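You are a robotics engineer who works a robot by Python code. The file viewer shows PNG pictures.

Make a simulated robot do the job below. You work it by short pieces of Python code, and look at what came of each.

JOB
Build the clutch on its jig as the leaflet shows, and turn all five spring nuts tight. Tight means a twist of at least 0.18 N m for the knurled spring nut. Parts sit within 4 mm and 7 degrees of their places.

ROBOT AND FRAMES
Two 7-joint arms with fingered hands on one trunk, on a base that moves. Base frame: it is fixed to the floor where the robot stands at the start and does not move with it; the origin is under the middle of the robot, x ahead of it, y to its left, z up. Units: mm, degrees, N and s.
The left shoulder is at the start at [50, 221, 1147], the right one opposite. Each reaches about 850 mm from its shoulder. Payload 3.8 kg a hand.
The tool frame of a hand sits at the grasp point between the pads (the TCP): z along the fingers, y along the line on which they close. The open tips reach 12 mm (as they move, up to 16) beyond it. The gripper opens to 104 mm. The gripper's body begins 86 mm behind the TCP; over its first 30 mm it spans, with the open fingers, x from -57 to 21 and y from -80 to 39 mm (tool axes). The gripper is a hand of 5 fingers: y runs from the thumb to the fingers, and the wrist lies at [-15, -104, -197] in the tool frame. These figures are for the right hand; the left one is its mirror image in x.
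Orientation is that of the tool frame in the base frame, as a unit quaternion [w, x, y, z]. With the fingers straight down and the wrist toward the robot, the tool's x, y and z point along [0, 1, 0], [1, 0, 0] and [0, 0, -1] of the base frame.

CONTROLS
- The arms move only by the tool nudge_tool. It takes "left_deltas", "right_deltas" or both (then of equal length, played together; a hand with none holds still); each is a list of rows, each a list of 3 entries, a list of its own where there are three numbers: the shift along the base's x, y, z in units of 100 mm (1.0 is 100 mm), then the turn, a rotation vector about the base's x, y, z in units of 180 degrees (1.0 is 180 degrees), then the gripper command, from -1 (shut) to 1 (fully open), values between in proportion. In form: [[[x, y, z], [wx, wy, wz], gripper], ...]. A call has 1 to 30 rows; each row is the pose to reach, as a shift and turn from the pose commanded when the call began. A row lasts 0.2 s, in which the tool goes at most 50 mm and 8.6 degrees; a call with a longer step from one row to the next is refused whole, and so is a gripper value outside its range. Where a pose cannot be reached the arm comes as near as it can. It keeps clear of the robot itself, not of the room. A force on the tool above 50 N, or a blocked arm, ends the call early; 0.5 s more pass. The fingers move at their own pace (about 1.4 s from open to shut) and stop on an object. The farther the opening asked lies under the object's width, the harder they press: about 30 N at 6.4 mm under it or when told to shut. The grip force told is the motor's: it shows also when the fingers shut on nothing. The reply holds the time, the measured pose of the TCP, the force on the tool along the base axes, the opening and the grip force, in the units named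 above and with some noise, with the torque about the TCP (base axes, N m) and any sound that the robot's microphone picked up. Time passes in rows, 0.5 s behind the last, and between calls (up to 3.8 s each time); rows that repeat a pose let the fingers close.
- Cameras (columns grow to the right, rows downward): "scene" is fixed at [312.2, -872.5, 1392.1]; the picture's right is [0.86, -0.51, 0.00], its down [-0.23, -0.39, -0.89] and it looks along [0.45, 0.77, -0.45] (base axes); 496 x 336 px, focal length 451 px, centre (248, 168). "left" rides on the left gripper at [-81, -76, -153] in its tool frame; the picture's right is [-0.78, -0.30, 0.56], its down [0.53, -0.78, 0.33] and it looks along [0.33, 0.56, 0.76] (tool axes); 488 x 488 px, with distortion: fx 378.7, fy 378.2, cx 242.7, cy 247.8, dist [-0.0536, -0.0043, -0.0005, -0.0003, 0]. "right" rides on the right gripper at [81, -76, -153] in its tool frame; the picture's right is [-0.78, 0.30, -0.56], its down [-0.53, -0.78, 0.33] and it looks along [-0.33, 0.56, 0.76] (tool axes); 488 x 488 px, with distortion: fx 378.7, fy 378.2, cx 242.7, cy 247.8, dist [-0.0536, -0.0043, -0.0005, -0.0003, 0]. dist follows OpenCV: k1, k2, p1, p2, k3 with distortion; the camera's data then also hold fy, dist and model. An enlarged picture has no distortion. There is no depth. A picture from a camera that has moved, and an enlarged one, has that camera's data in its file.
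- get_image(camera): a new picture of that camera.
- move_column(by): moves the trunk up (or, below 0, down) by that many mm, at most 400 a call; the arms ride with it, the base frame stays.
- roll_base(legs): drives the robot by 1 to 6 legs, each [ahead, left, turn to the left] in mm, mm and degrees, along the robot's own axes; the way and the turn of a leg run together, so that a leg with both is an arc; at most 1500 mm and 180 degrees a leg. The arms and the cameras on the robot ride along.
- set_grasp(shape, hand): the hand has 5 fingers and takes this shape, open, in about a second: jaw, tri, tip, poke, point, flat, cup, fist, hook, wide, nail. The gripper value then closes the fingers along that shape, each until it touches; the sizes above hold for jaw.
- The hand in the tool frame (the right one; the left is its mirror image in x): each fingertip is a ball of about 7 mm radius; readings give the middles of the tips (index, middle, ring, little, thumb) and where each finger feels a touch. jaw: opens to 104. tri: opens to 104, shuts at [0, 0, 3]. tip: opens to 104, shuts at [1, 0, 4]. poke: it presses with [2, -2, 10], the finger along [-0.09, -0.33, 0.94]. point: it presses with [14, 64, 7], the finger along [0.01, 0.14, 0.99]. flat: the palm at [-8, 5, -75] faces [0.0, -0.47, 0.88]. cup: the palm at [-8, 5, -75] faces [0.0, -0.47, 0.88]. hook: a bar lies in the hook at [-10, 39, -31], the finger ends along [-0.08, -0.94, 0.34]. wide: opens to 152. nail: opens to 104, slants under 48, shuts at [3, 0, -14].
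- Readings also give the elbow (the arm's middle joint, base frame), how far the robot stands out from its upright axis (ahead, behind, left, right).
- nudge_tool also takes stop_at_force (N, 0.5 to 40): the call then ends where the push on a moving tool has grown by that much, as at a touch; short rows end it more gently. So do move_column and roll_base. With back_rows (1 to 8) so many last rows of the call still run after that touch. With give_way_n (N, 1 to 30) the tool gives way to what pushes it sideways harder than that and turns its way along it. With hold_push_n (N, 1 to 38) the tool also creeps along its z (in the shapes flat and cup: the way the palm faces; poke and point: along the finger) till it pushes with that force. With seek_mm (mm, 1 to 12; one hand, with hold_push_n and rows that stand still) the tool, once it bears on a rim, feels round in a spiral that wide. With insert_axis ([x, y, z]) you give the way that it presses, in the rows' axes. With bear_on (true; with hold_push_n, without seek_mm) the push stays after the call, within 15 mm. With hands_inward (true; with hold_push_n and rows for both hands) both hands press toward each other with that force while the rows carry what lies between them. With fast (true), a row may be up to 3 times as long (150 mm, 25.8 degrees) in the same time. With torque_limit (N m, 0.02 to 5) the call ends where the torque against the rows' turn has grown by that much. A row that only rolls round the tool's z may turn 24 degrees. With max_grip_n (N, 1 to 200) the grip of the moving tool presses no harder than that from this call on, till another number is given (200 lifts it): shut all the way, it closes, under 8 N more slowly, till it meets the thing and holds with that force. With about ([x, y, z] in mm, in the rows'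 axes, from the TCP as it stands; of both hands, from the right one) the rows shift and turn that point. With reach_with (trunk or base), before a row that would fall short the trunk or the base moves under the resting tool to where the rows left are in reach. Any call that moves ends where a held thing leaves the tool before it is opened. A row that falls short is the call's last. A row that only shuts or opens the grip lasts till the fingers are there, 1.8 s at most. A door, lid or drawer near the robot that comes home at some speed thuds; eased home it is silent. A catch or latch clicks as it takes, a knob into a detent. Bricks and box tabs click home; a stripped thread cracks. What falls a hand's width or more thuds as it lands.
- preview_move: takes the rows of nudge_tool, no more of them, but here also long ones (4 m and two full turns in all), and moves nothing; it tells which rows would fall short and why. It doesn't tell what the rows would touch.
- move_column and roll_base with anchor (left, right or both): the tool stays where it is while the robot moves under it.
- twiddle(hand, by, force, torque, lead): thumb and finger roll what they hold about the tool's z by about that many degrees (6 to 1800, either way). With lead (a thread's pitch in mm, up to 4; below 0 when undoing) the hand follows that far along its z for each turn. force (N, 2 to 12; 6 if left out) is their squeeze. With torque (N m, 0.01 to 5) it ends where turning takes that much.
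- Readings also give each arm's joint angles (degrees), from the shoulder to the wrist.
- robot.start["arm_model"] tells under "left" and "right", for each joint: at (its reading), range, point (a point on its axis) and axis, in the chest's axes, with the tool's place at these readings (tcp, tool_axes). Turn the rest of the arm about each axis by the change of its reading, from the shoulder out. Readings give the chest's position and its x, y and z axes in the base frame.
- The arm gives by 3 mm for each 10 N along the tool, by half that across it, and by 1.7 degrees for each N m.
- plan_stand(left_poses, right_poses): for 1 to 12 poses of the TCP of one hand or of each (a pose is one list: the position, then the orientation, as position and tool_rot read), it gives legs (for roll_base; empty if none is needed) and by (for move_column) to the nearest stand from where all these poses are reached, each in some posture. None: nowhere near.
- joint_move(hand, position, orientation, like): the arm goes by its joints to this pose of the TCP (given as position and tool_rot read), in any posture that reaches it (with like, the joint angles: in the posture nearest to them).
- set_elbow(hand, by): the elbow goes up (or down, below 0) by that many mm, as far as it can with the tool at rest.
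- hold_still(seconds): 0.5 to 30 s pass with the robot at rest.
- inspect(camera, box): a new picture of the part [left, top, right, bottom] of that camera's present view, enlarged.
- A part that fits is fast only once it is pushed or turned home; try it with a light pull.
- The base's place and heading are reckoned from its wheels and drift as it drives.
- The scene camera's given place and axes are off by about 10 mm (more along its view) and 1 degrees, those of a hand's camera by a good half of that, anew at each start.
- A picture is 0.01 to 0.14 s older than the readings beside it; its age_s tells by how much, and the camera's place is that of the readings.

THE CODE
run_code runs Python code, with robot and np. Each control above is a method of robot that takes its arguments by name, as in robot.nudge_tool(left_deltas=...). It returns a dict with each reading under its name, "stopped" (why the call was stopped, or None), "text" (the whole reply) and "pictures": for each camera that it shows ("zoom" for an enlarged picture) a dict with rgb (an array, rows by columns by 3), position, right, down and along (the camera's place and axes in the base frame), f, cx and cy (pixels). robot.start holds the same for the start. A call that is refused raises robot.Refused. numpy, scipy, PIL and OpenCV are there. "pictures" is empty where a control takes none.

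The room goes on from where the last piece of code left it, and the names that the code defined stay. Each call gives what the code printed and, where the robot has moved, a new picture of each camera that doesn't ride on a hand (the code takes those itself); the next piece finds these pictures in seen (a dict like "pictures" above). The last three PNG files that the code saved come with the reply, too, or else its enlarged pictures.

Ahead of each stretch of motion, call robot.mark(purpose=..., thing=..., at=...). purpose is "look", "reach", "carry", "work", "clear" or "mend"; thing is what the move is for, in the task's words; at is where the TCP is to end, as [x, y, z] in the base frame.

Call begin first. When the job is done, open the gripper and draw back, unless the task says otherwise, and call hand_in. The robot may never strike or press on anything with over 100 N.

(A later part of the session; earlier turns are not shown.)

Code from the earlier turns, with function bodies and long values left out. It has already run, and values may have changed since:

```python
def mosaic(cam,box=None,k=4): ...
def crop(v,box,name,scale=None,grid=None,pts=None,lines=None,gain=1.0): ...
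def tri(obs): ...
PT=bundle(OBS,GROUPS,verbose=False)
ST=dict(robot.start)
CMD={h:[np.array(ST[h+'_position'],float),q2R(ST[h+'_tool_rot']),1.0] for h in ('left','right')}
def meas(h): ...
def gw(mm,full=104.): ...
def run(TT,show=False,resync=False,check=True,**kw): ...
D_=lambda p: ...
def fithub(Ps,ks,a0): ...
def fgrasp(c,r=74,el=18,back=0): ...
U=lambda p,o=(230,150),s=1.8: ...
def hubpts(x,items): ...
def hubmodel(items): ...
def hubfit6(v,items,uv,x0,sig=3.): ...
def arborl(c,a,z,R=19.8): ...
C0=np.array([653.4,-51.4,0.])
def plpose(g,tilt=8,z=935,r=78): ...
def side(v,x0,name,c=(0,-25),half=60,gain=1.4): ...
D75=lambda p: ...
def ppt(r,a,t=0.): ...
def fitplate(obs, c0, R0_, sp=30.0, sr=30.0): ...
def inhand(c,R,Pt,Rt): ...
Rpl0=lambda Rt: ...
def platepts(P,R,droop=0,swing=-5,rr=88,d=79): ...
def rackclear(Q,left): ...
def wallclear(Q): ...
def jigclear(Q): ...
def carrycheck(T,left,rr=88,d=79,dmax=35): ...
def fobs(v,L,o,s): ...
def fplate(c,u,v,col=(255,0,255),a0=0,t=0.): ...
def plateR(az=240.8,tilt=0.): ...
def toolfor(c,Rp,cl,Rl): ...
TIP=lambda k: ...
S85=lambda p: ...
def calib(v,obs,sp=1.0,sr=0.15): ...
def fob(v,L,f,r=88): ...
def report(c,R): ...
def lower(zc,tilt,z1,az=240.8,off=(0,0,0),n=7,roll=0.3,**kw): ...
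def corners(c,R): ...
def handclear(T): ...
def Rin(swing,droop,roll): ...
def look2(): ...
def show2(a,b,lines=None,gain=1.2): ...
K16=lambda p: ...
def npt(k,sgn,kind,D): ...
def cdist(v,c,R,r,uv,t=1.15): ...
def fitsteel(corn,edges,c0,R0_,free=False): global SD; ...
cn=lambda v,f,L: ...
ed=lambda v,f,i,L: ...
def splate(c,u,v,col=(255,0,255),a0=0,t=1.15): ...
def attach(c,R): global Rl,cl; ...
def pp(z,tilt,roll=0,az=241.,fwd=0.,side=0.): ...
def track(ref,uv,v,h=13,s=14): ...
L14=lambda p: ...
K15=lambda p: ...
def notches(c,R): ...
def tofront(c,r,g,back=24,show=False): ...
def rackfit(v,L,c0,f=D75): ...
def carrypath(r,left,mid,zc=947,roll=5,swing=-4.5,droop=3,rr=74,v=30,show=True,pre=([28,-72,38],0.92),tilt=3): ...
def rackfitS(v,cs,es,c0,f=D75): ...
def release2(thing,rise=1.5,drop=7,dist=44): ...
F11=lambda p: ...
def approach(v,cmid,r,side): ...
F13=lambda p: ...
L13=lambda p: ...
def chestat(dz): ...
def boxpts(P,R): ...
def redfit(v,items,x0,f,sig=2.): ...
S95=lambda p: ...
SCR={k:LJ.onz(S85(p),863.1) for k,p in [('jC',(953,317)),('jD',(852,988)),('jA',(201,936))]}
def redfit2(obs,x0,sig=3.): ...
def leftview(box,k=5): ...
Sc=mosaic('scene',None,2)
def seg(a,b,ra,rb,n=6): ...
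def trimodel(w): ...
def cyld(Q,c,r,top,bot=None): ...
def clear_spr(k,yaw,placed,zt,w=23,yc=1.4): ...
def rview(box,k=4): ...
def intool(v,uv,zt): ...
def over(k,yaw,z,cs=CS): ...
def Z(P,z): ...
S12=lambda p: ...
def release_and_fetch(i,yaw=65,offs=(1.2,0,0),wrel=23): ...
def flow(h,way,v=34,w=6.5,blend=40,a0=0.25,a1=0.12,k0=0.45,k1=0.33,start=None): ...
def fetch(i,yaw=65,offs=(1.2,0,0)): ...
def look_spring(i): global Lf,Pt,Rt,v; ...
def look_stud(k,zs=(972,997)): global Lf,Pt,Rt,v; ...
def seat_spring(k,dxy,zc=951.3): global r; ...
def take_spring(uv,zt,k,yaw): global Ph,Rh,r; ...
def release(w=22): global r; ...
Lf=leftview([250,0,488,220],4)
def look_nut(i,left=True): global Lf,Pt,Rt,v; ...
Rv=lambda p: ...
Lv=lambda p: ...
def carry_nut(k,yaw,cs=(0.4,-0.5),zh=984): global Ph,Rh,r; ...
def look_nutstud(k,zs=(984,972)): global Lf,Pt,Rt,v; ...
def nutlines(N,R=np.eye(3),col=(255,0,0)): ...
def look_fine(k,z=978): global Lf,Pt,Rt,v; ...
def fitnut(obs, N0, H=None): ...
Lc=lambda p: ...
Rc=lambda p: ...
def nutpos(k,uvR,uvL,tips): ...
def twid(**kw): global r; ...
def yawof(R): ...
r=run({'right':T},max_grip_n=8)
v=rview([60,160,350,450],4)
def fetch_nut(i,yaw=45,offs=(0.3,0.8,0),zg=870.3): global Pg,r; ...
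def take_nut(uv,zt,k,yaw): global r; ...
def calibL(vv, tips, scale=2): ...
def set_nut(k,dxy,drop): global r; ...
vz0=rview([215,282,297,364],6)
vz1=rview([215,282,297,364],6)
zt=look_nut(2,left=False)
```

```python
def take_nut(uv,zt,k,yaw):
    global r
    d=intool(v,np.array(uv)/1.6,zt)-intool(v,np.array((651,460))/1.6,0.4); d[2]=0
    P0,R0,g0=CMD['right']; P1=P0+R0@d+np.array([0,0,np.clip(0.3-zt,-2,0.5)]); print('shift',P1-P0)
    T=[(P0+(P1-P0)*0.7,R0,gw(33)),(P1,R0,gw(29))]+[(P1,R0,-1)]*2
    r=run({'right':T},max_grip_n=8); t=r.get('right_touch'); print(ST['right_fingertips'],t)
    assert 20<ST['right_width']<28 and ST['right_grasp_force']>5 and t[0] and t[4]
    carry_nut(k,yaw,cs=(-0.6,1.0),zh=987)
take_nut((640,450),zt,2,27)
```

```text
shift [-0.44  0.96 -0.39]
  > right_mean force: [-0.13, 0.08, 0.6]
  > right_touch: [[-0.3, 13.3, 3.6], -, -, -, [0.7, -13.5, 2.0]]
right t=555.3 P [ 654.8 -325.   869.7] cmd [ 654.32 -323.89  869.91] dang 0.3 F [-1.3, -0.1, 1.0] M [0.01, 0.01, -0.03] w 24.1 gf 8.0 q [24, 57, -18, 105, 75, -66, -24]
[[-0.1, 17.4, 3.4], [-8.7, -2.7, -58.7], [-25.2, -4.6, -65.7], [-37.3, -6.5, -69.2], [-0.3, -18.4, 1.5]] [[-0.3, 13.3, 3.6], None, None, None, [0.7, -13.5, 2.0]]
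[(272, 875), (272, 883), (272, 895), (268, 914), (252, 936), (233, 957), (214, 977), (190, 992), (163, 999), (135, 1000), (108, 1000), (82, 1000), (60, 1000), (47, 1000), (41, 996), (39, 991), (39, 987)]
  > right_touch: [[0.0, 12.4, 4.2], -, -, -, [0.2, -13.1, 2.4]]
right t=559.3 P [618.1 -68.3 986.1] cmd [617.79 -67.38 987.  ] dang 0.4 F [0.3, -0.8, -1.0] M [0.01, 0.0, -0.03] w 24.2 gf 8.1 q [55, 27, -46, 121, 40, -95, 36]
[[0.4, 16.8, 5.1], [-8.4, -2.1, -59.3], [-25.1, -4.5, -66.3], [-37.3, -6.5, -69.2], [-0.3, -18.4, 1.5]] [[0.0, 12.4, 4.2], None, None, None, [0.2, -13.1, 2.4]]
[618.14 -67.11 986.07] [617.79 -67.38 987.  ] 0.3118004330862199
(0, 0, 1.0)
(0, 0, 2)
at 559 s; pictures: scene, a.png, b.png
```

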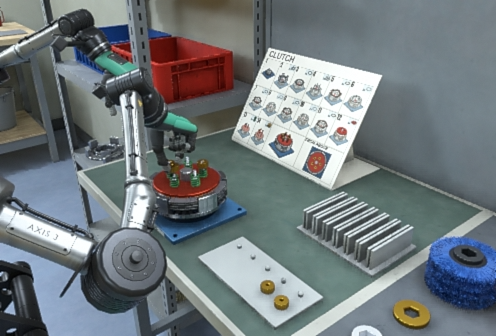

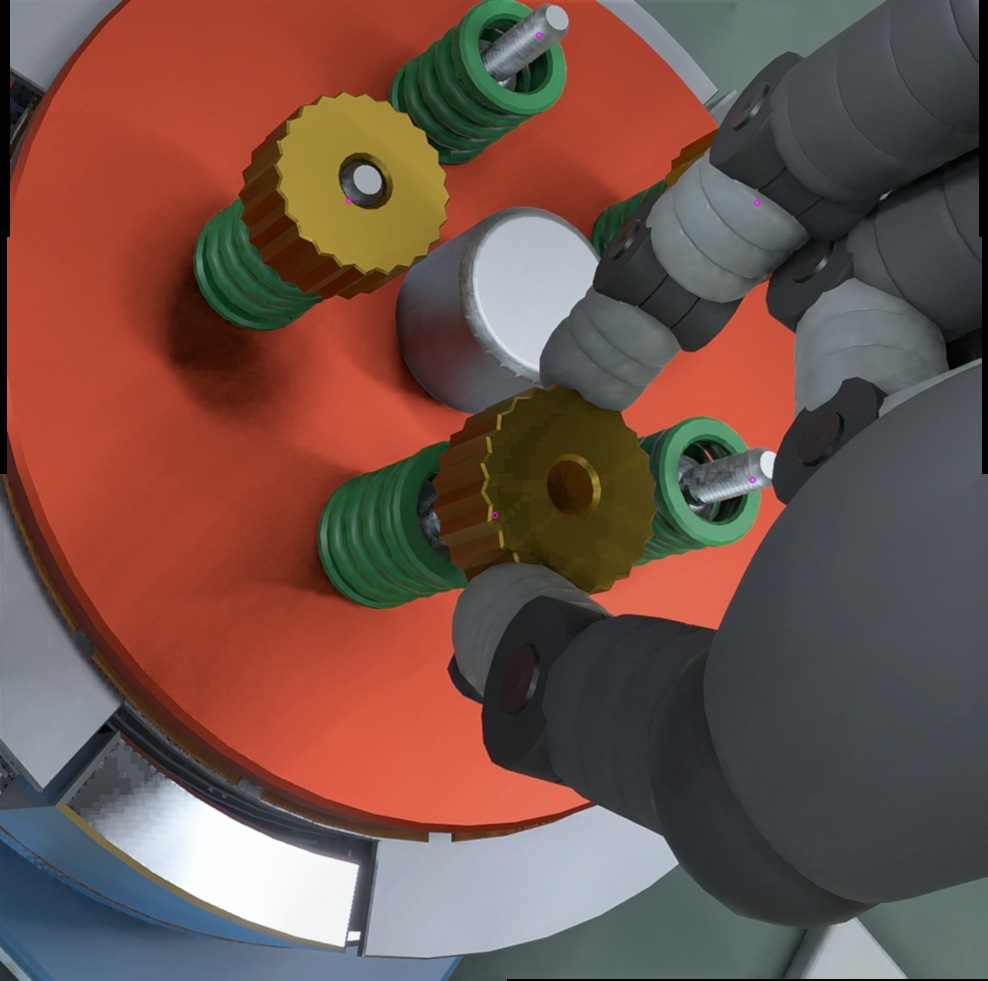

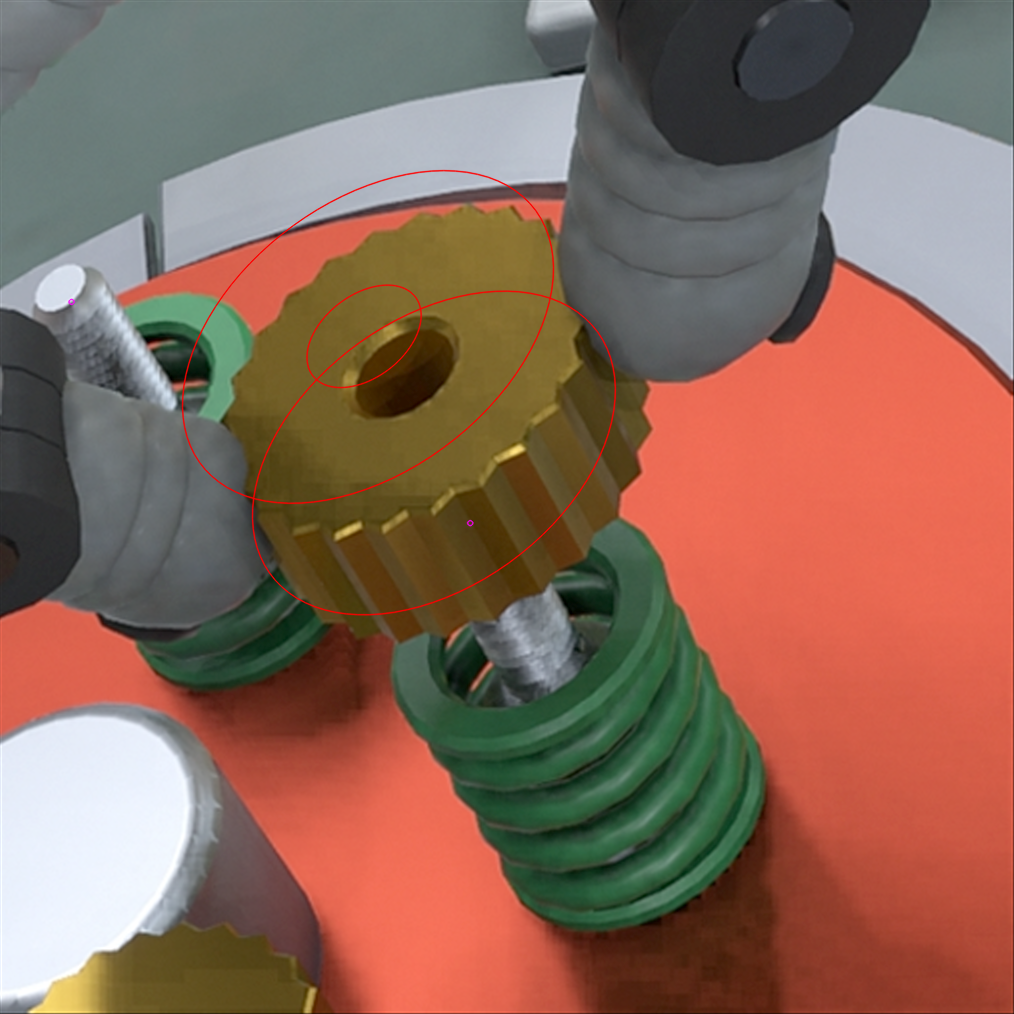

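```python
LT=leftview([255,80,375,200],6)
print(crop(LT,[0,0,LT.img.shape[1],LT.img.shape[0]],'c.png',scale=1.35,gain=1.2,pts=[TIP(j) for j in range(5)]))
```

```text
(0, 0, 1.35)
at 559 s; pictures: c.png
```

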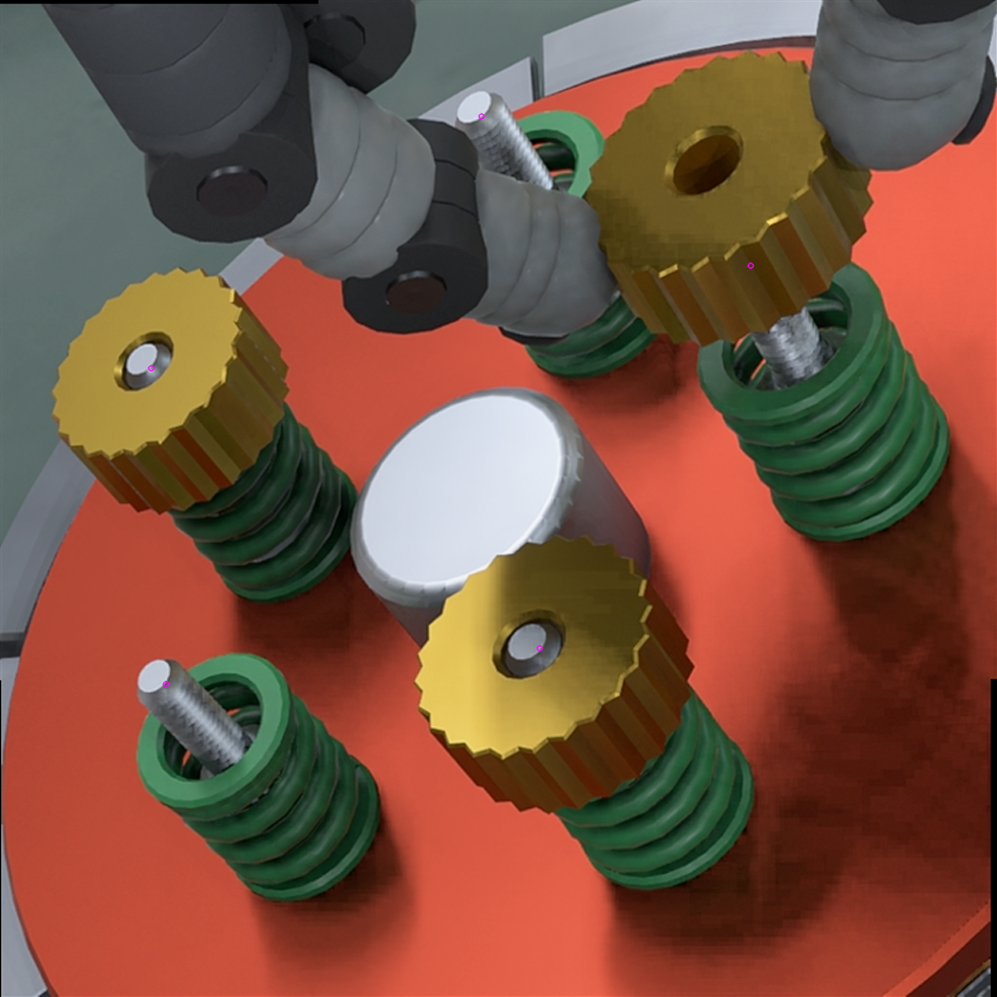

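```python
Lw=leftview([230,60,488,300],4)
print(crop(Lw,[0,0,Lw.img.shape[1],Lw.img.shape[0]],'b.png',scale=0.92,gain=1.2,pts=[TIP(j) for j in range(5)]+list(SCR.values())))
Rw=rview([0,0,488,488],3)
print(crop(Rw,[0,0,Rw.img.shape[1],Rw.img.shape[0]],'a.png',scale=0.65,gain=1.2,pts=[TIP(j) for j in range(5)]+list(SCR.values())+[PT['jB']]))
c=Sc.proj(Z(C0,930))/2
Sf=mosaic('scene',[int(c[0]-50),int(c[1]-35),int(c[0]+60),int(c[1]+45)],6)
print(crop(Sf,[0,0,Sf.img.shape[1],Sf.img.shape[0]],'c.png',scale=1.4,gain=1.3))
```

```text
(0, 0, 0.92)
(0, 0, 0.65)
(0, 0, 1.4)
at 559 s; pictures: b.png, a.png, c.png
```

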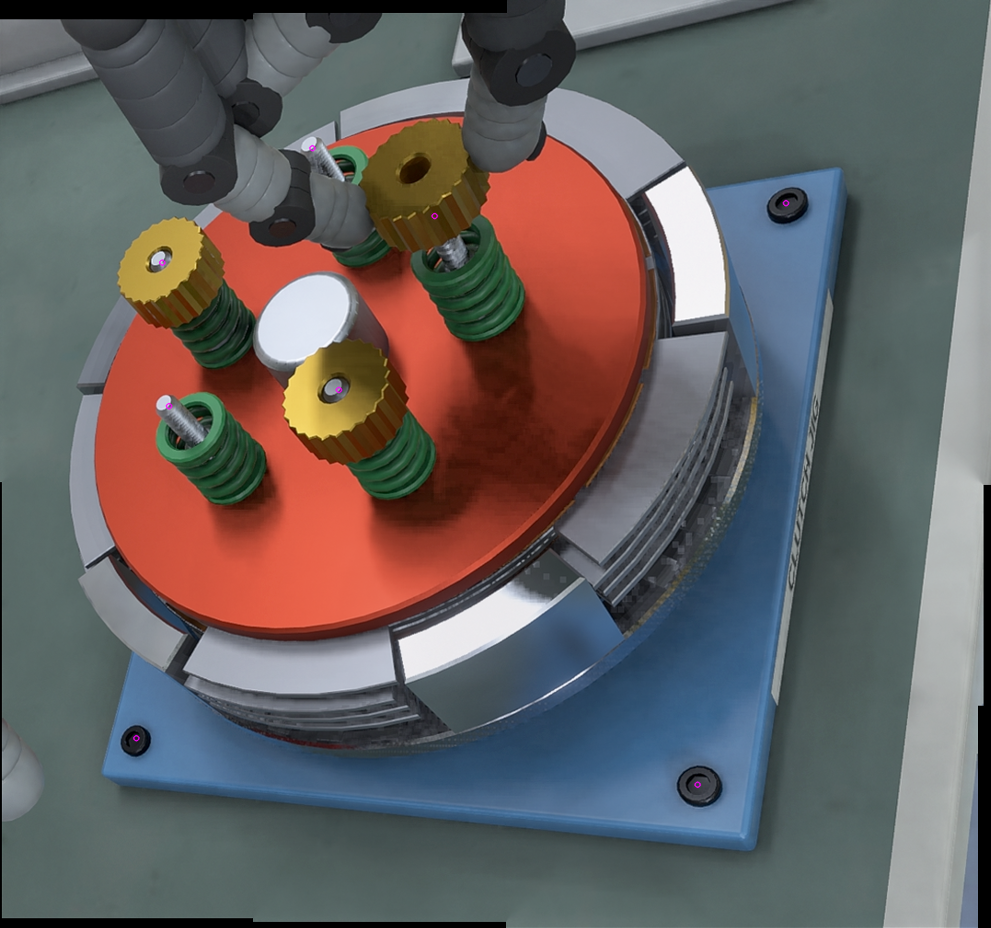

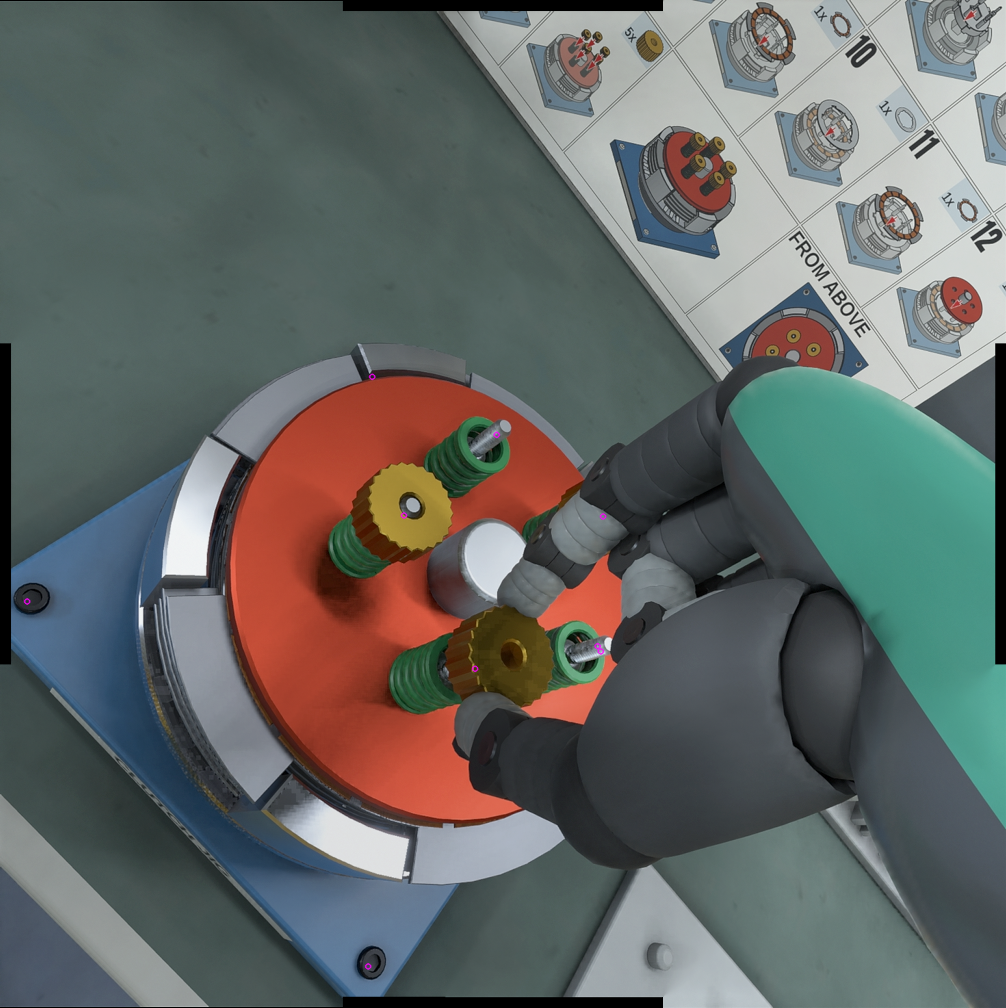

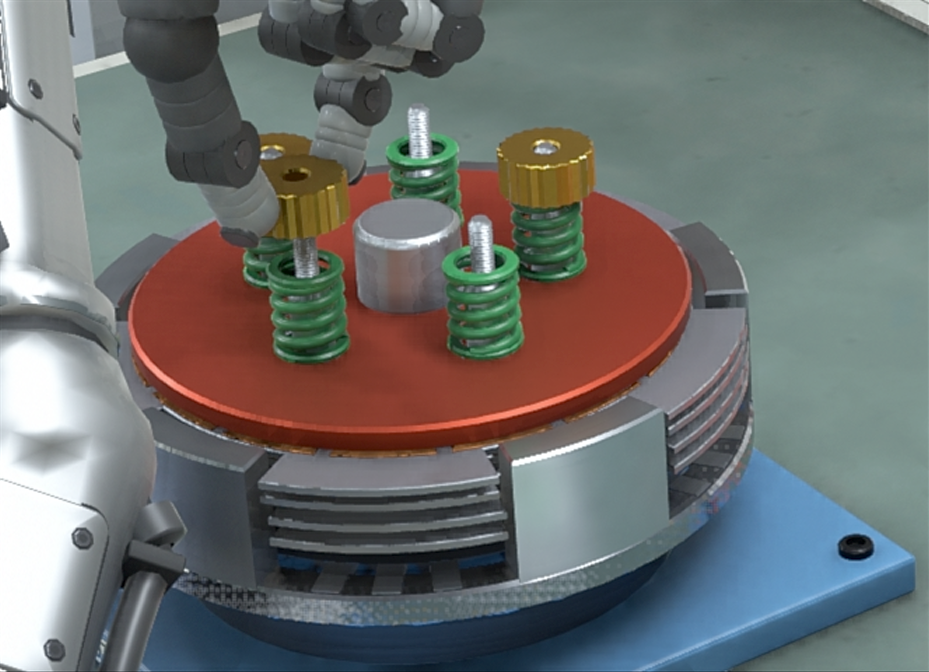

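```python
calib(Rw,[(SCR['jD'],np.array((31,597))/0.65),(SCR['jC'],np.array((372,962))/0.65)],sp=1.5,sr=0.1)
v.d=Rw.d.copy()
for j,a,b in[(0,(557,19),(154,676)),(1,(367,180),(528,642)),(3,(771,465),(474,107))]:
    P,res=tri([(v,np.array(a)),(LT,np.array(b)/1.35)]); print(j,P-TIP(j),res)
calib(LT,[(TIP(j),np.array(p)/1.35) for j,p in[(0,(154,676)),(1,(528,642)),(3,(474,107)),(4,(142,358))]],sp=2,sr=0.2)
Lf.d=LT.d.copy()
N=nutpos(2,(574,486),(401,367),[(0,(557,19)),(1,(367,180)),(3,(771,465))])
print(crop(v,[400,350,700,620],'a.png',scale=3.3,gain=1.5,lines=nutlines(N),pts=[TIP(2)]))
print(crop(Lf,[90,80,350,370],'b.png',scale=3.4,gain=1.4,lines=nutlines(N)+[(np.array([TIP(2),Z(TIP(2),950)]),(0,255,255))],pts=[TIP(2)]))
```

```text
cam [-1.31 -0.26 -1.13  0.    0.03 -0.03] [0.02 0.03]
0 [0.58 0.05 1.77] [0.11 0.11]
1 [0.35 0.5  2.09] [0.19 0.19]
3 [-0.02  0.33  2.07] [0.2 0.2]
cam [-1.35 -1.43 -1.9  -0.05  0.15  0.28] [0.07 0.08 0.06 0.1 ]
cam [-1.84 -0.86 -2.85 -0.02  0.08  0.15] [0.14 0.23 0.05]
nut off [-1.28 -0.54] top 981.78 [0.05 0.05] tool [616.18 -67.76 983.09] in tool [-0.91  1.22  1.31]
(400, 350, 3.3)
(90, 80, 3.4)
at 559 s; pictures: a.png, b.png
```

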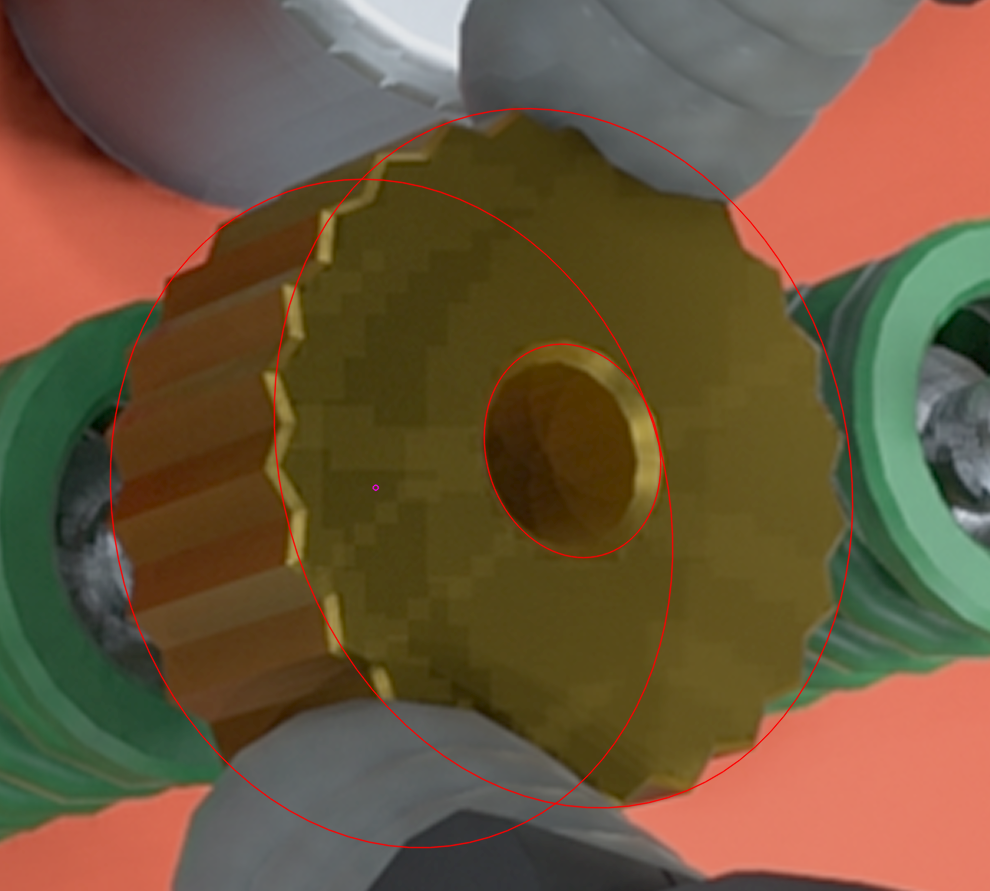

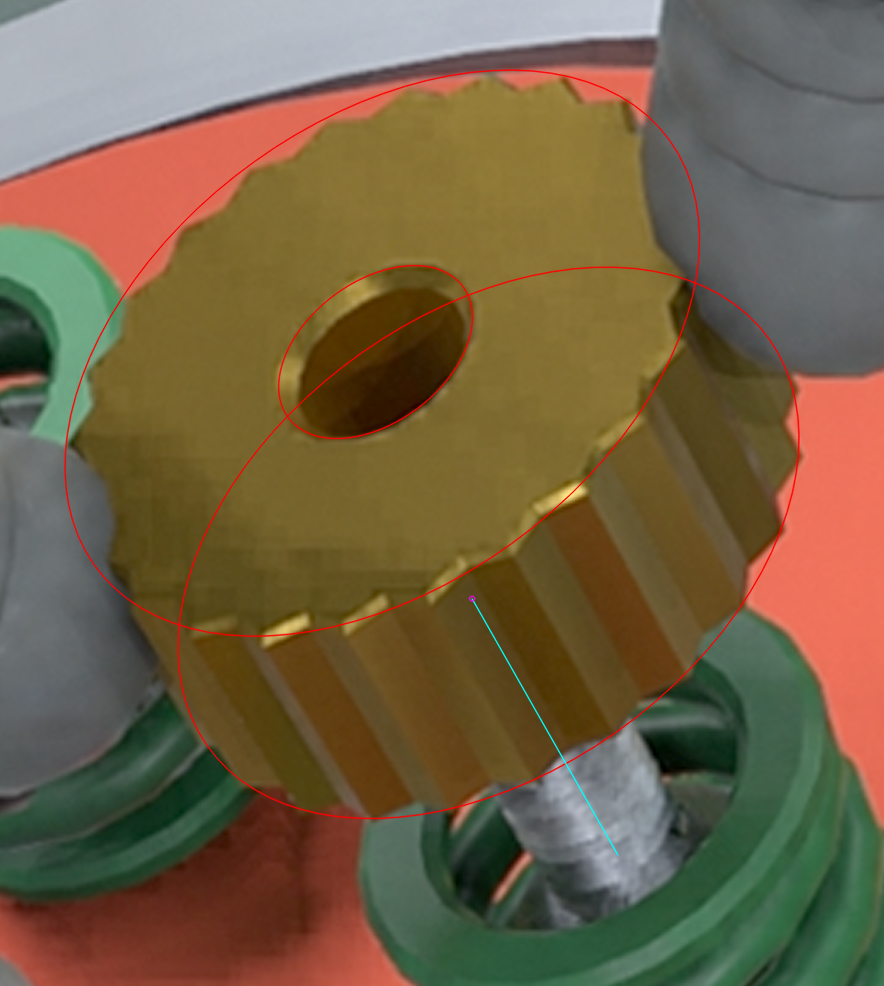

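```python
DL=LT.d.copy()
set_nut(2,(1.6,0.6),10.2)
```

```text
> right_touch: [[0.3, 11.8, 2.8], -, -, -, [-0.8, -13.0, 3.0]]
  > stopped in row 14 (right hand): the force on the tool changed by as much as was asked; the commanded pose now lies on the row's line, as far along as the tool got
STOPPED: stopped in row 14 (right hand): the force on the tool changed by as much as was asked; the commanded pose now lies on the row's line, as far along as the tool got
right t=562.7 P [618.8 -65.  975.4] cmd [618.8 -65.  975.4] dang 0.0 F [-1.4, 0.2, 0.7] M [0.0, 0.02, 0.03] w 22.9 gf 7.9 q [54, 28, -47, 120, 39, -94, 36]
[[0.3, 16.3, 2.1], [-8.4, -2.1, -59.3], [-25.1, -4.5, -66.3], [-37.3, -6.5, -69.2], [0.7, -18.4, 3.3]] [[0.3, 11.8, 2.8], None, None, None, [-0.8, -13.0, 3.0]]
[617.9  -68.29 975.08] 0.2609907078756852
(0, 0, 1.0)
(0, 0, 2)
at 563 s; pictures: scene, a.png, b.png
```

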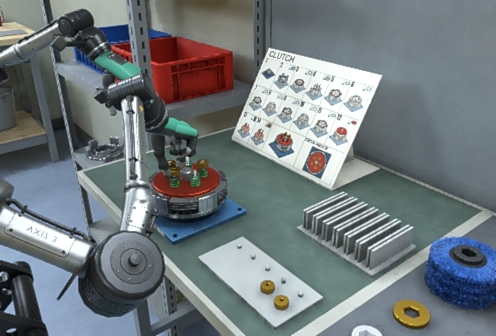

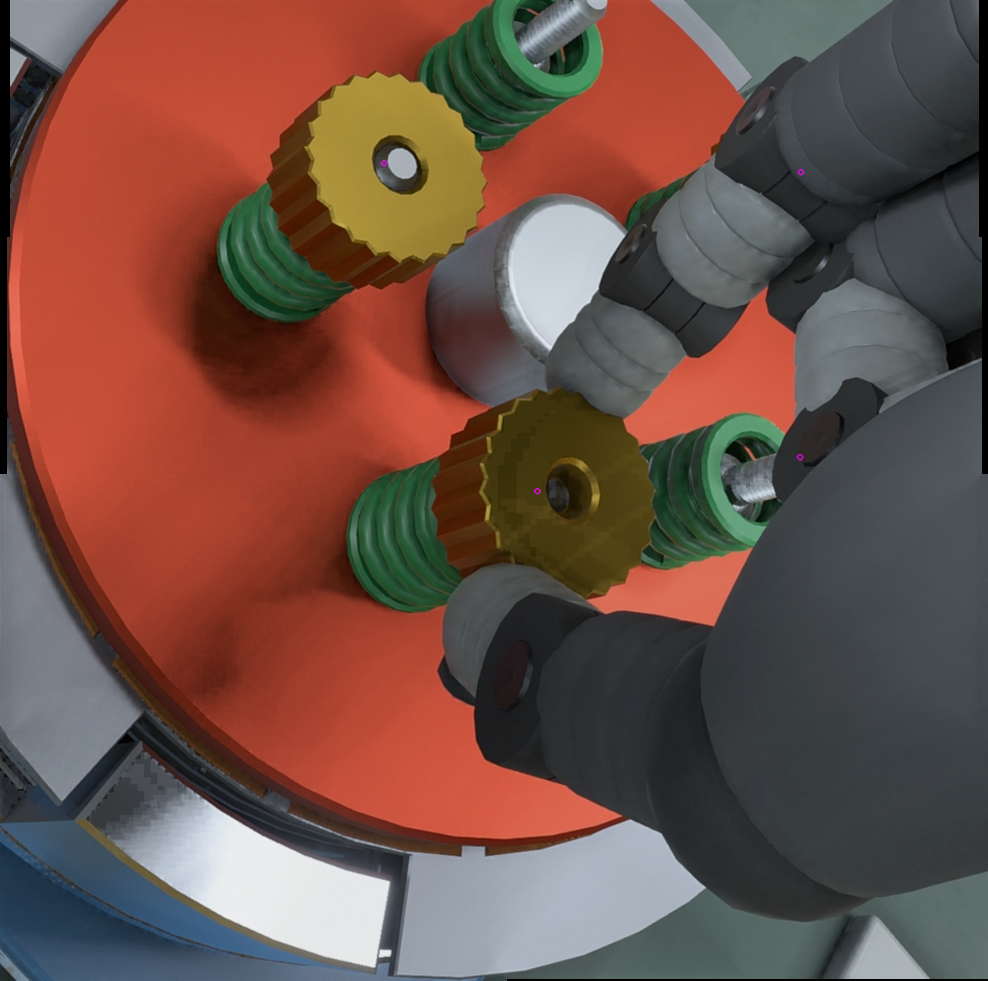

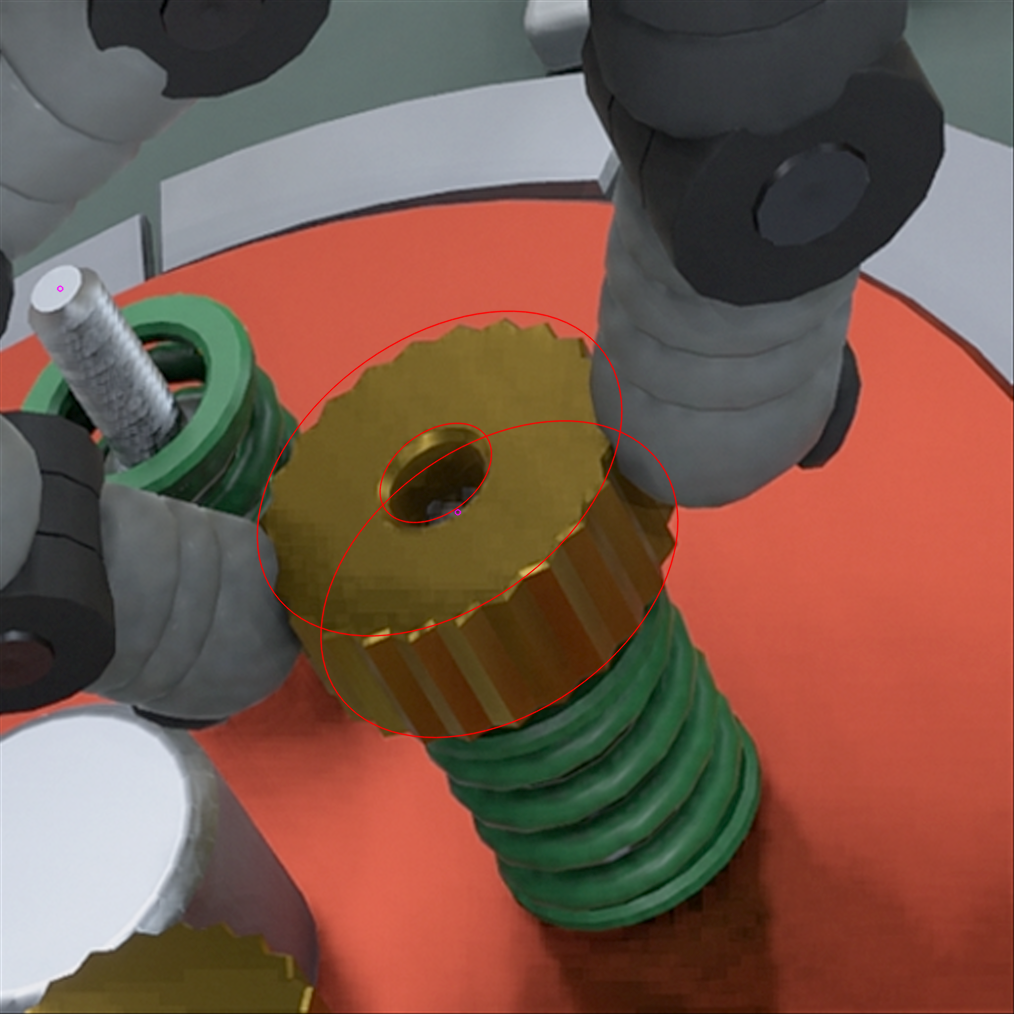

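```python
def run_down(k):
    robot.mark(purpose='work',thing='spring nut',at=[float(TIP(k)[0]),float(TIP(k)[1]),968.])
    twid(by=1035,force=8,torque=0.1,lead=2.3)
    assert np.linalg.norm(meas('right')[0][:2]-TIP(k)[:2])<5
    twid(by=225,force=12,lead=1.25)
    look_fine(k,967.0)
run_down(2)
```

```text
> fingers rolled: 1033.0
  > strokes: 27
right t=616.2 P [620.8 -65.7 968.8] cmd [620.8 -65.7 968.8] dang 0.0 F [-0.2, 0.5, -0.4] M [0.0, 0.02, 0.0] w 31.9 gf 0.1 q [53, 28, -47, 120, 38, -92, 36]
None [[5.8, 20.6, 3.8], [-8.1, -3.0, -52.1], [-25.2, -5.8, -58.5], [-36.1, -7.4, -64.4], [-5.2, -21.8, 2.4]]
  > left_mean force: [-0.13, 0.04, -0.02]
  > right_mean force: [0.51, -0.4, 1.87]
  > right_touch: [[2.4, 26.2, 12.1], -, -, -, -]
  > fingers rolled: 179.0
  > strokes: 5
right t=668.4 P [612.5 -84.1 946.6] cmd [612.5 -84.1 946.6] dang 0.0 F [0.8, 0.5, 1.7] M [0.02, -0.05, 0.02] w 34.8 gf 0.1 q [50, 28, -49, 123, 29, -98, 49]
it turns too hard, or the strokes slip, at about 0.18 N m [[0.1, 23.3, 4.7], [-9.4, -3.9, -47.4], [-25.5, -8.4, -56.4], [-36.4, -7.9, -62.2], [0.8, -24.7, 3.4]]
[612.1  -82.94 947.4 ] 14.73220518457595
(0, 0, 1.0)
(0, 0, 2)
at 668 s; pictures: scene, a.png, b.png
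```

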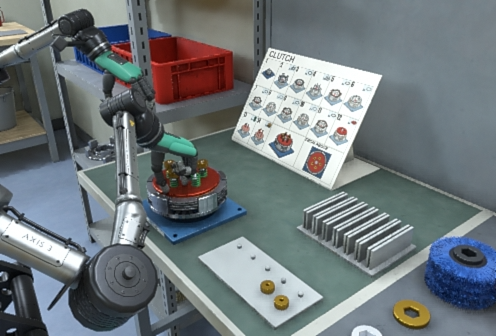

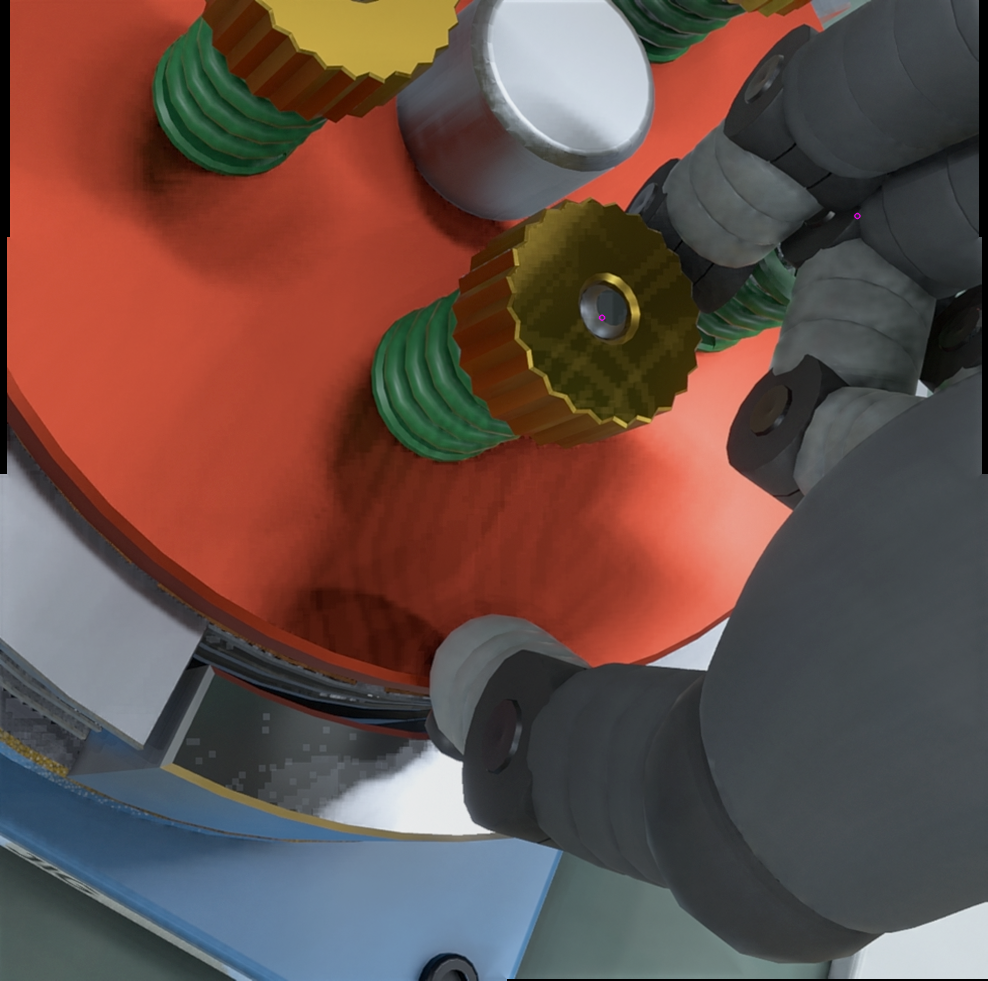

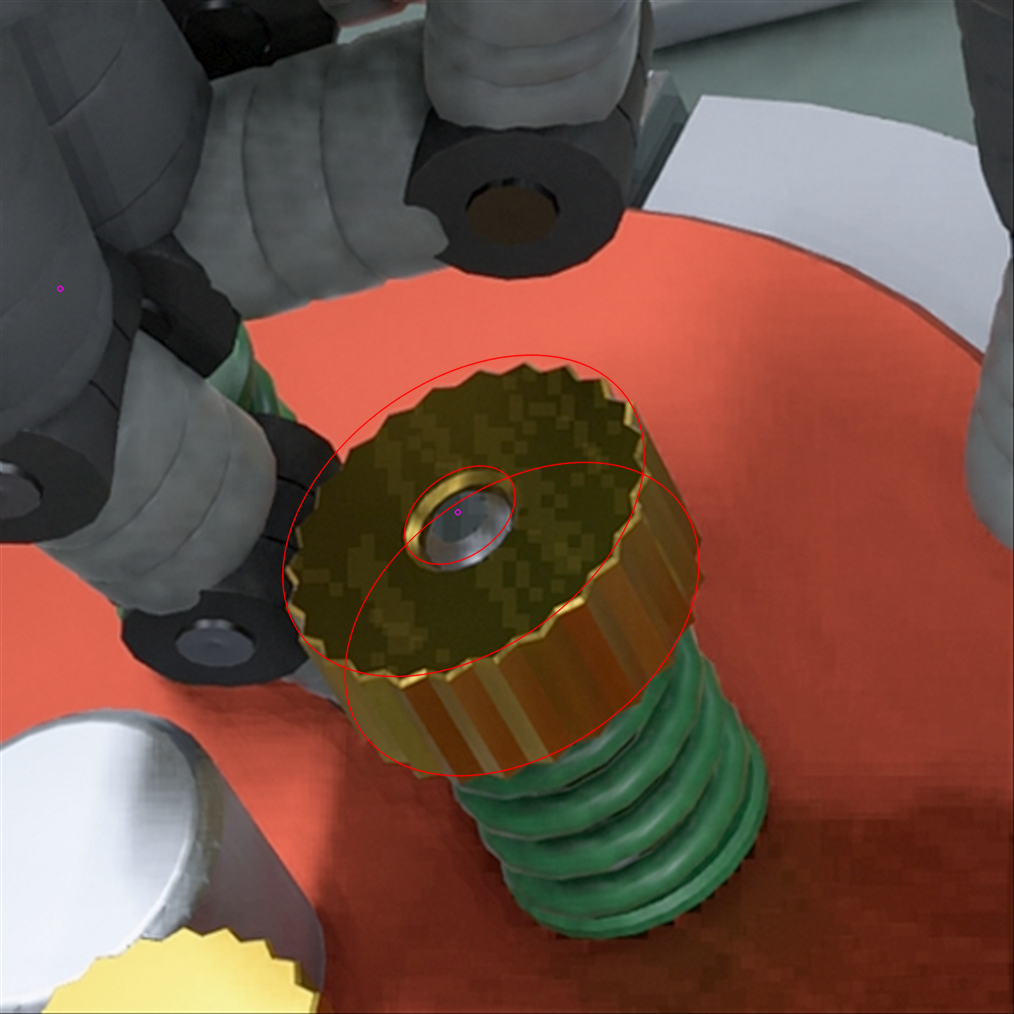

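```python
c=Sc.proj(Z(C0,950))/2
Sf=mosaic('scene',[int(c[0]-45),int(c[1]-35),int(c[0]+37),int(c[1]+21)],6)
print(crop(Sf,[0,0,Sf.img.shape[1],Sf.img.shape[0]],'c.png',scale=2,gain=1.3))
LT=leftview([255,80,375,200],6)
print(crop(LT,[0,0,LT.img.shape[1],LT.img.shape[0]],'b.png',scale=1.35,gain=1.2,pts=[TIP(j) for j in range(5)]))
P0,R0,g0=CMD['right']; print(yawof(R0))
def tipmodel(w):
    yb=w/2+7.25
    S=seg((0,yb,3.7),(0,yb+9.3,-10),7.4,8.3)+seg((0,yb+9.3,-10),(0,yb+15,-35),8.3,9.5)+seg((0.5,-yb,3),(0.5,-yb-10,-17),7.6,9.5)
    return np.array([s[0] for s in S]),np.array([s[1] for s in S])
def clr(P,R,S,rad,nuts):
    Q=P+S@R.T; d={'knob':(cyld(Q,C0,13.6,952.5)-rad).min()}
    for j in range(5):
        d['s%d'%j]=min((cyld(Q,TIP(j),9.7,957)-rad).min(),(cyld(Q,TIP(j),3,969)-rad).min())
        if j in nuts: d['n%d'%j]=(cyld(Q,TIP(j),12.7,968.7,957)-rad).min()
    return {k:round(float(x),1) for k,x in d.items() if x<6}
S,rad=tipmodel(32)
Pm=np.array([612.3,-83.5,947.0])
for d in[(0,0,0),(0,-1,3),(0,-2.5,7),(0,-3.5,12),(0,-3.5,18),(0,-3.5,26)]: print(d,clr(Pm+d,R0,S,rad,[1,2,4]))
```

```text
(0, 0, 2)
(0, 0, 1.35)
12.253239657090456
(0, 0, 0) {'knob': 5.6, 's2': 2.4, 'n2': 4.5, 's3': 0.6}
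(0, -1, 3) {'s2': 3.0, 'n2': 3.7, 's3': 0.4}
(0, -2.5, 7) {'s2': 3.9, 'n2': 2.8, 's3': 1.4}
(0, -3.5, 12) {'s2': 4.6, 'n2': 1.8, 's3': 3.6}
(0, -3.5, 18) {'s2': 5.2, 'n2': 1.6}
(0, -3.5, 26) {'n2': 1.6}
at 668 s; pictures: c.png, b.png
```

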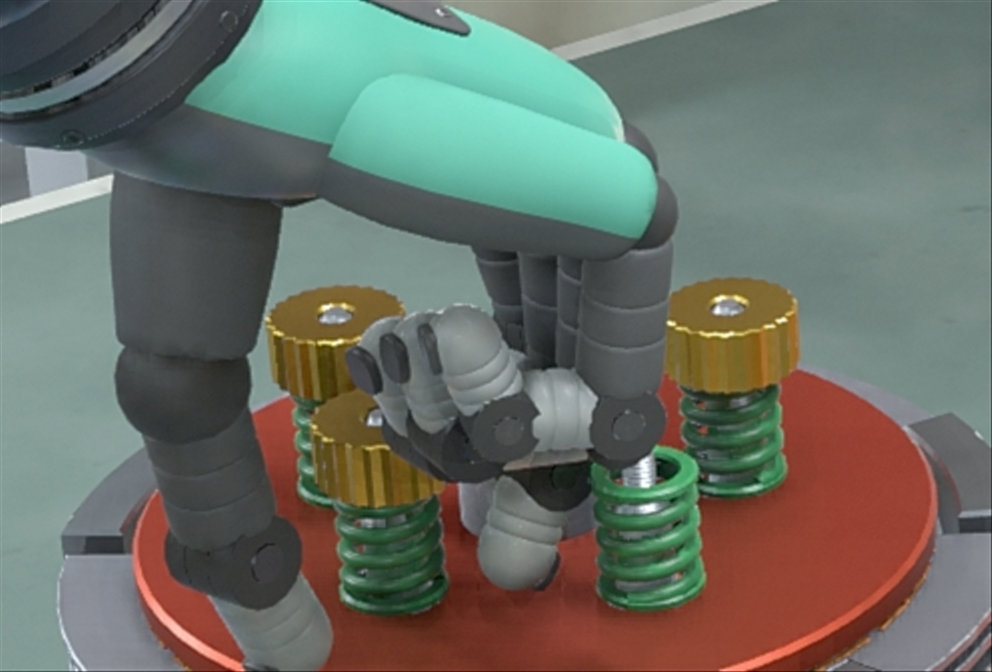

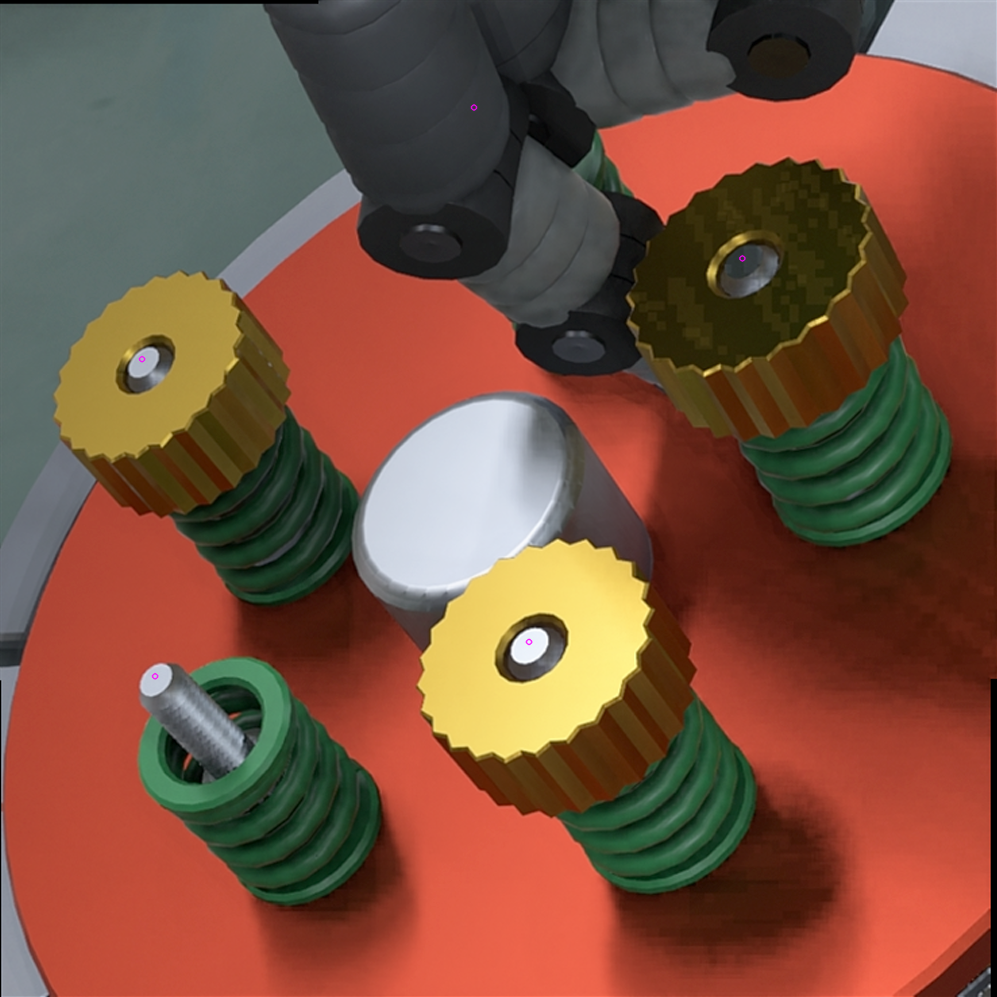

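```python
P0,R0,g0=CMD['right']
robot.mark(purpose='mend',thing='spring nut',at=[float(P0[0]),float(P0[1]-5),982.])
T=[(P0+d,R0,g0) for d in[(0,-1,3),(0,-2.5,7),(0.3,-4,12),(0.5,-5,17),(0.5,-5.5,22),(0.5,-5.5,27),(0.5,-5.5,32),(0.5,-5.5,37)]]
r=run({'right':T},stop_at_force=7); print(r.get('right_touch'))
assert not r['stopped']
fetch_nut(3)
zt=look_nut(3,left=False)
```

```text
right t=670.9 P [613.9 -89.2 984.6] cmd [613.  -89.6 983.6] dang 0.1 F [1.0, 0.0, -1.1] M [0.03, -0.02, -0.01] w 34.8 gf 0.1 q [54, 27, -46, 123, 33, -103, 48]
None
[(55, 288, 994), (63, 276, 1003), (83, 249, 1002), (114, 214, 1002), (147, 179, 1001), (181, 144, 1000), (215, 109, 999), (248, 74, 991), (278, 45, 973), (300, 22, 947), (315, 7, 927), (321, 1, 909), (322, 0, 896), (322, 0, 886), (322, 0, 879), (322, 0, 874), (322, 0, 870)]
right t=674.6 P [ 660.6 -372.2  871.4] cmd [ 657.65 -374.15  870.3 ] dang 0.3 F [0.5, 0.3, 0.5] M [-0.02, 0.0, -0.01] w 36.2 gf 0.0 q [22, 56, -11, 99, 77, -70, -33]
[[0.3, 24.7, 4.7], [-9.4, -3.9, -47.4], [-25.5, -8.4, -56.4], [-36.4, -7.9, -62.2], [-0.1, -25.4, 2.9]] None
[ 660.23 -372.02  869.67] [ 657.35 -374.95  870.3 ] 0.3617222308187023
zt 1.3571419418201458
(0, 0, 1.6)
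at 675 s; pictures: scene, a.png
```

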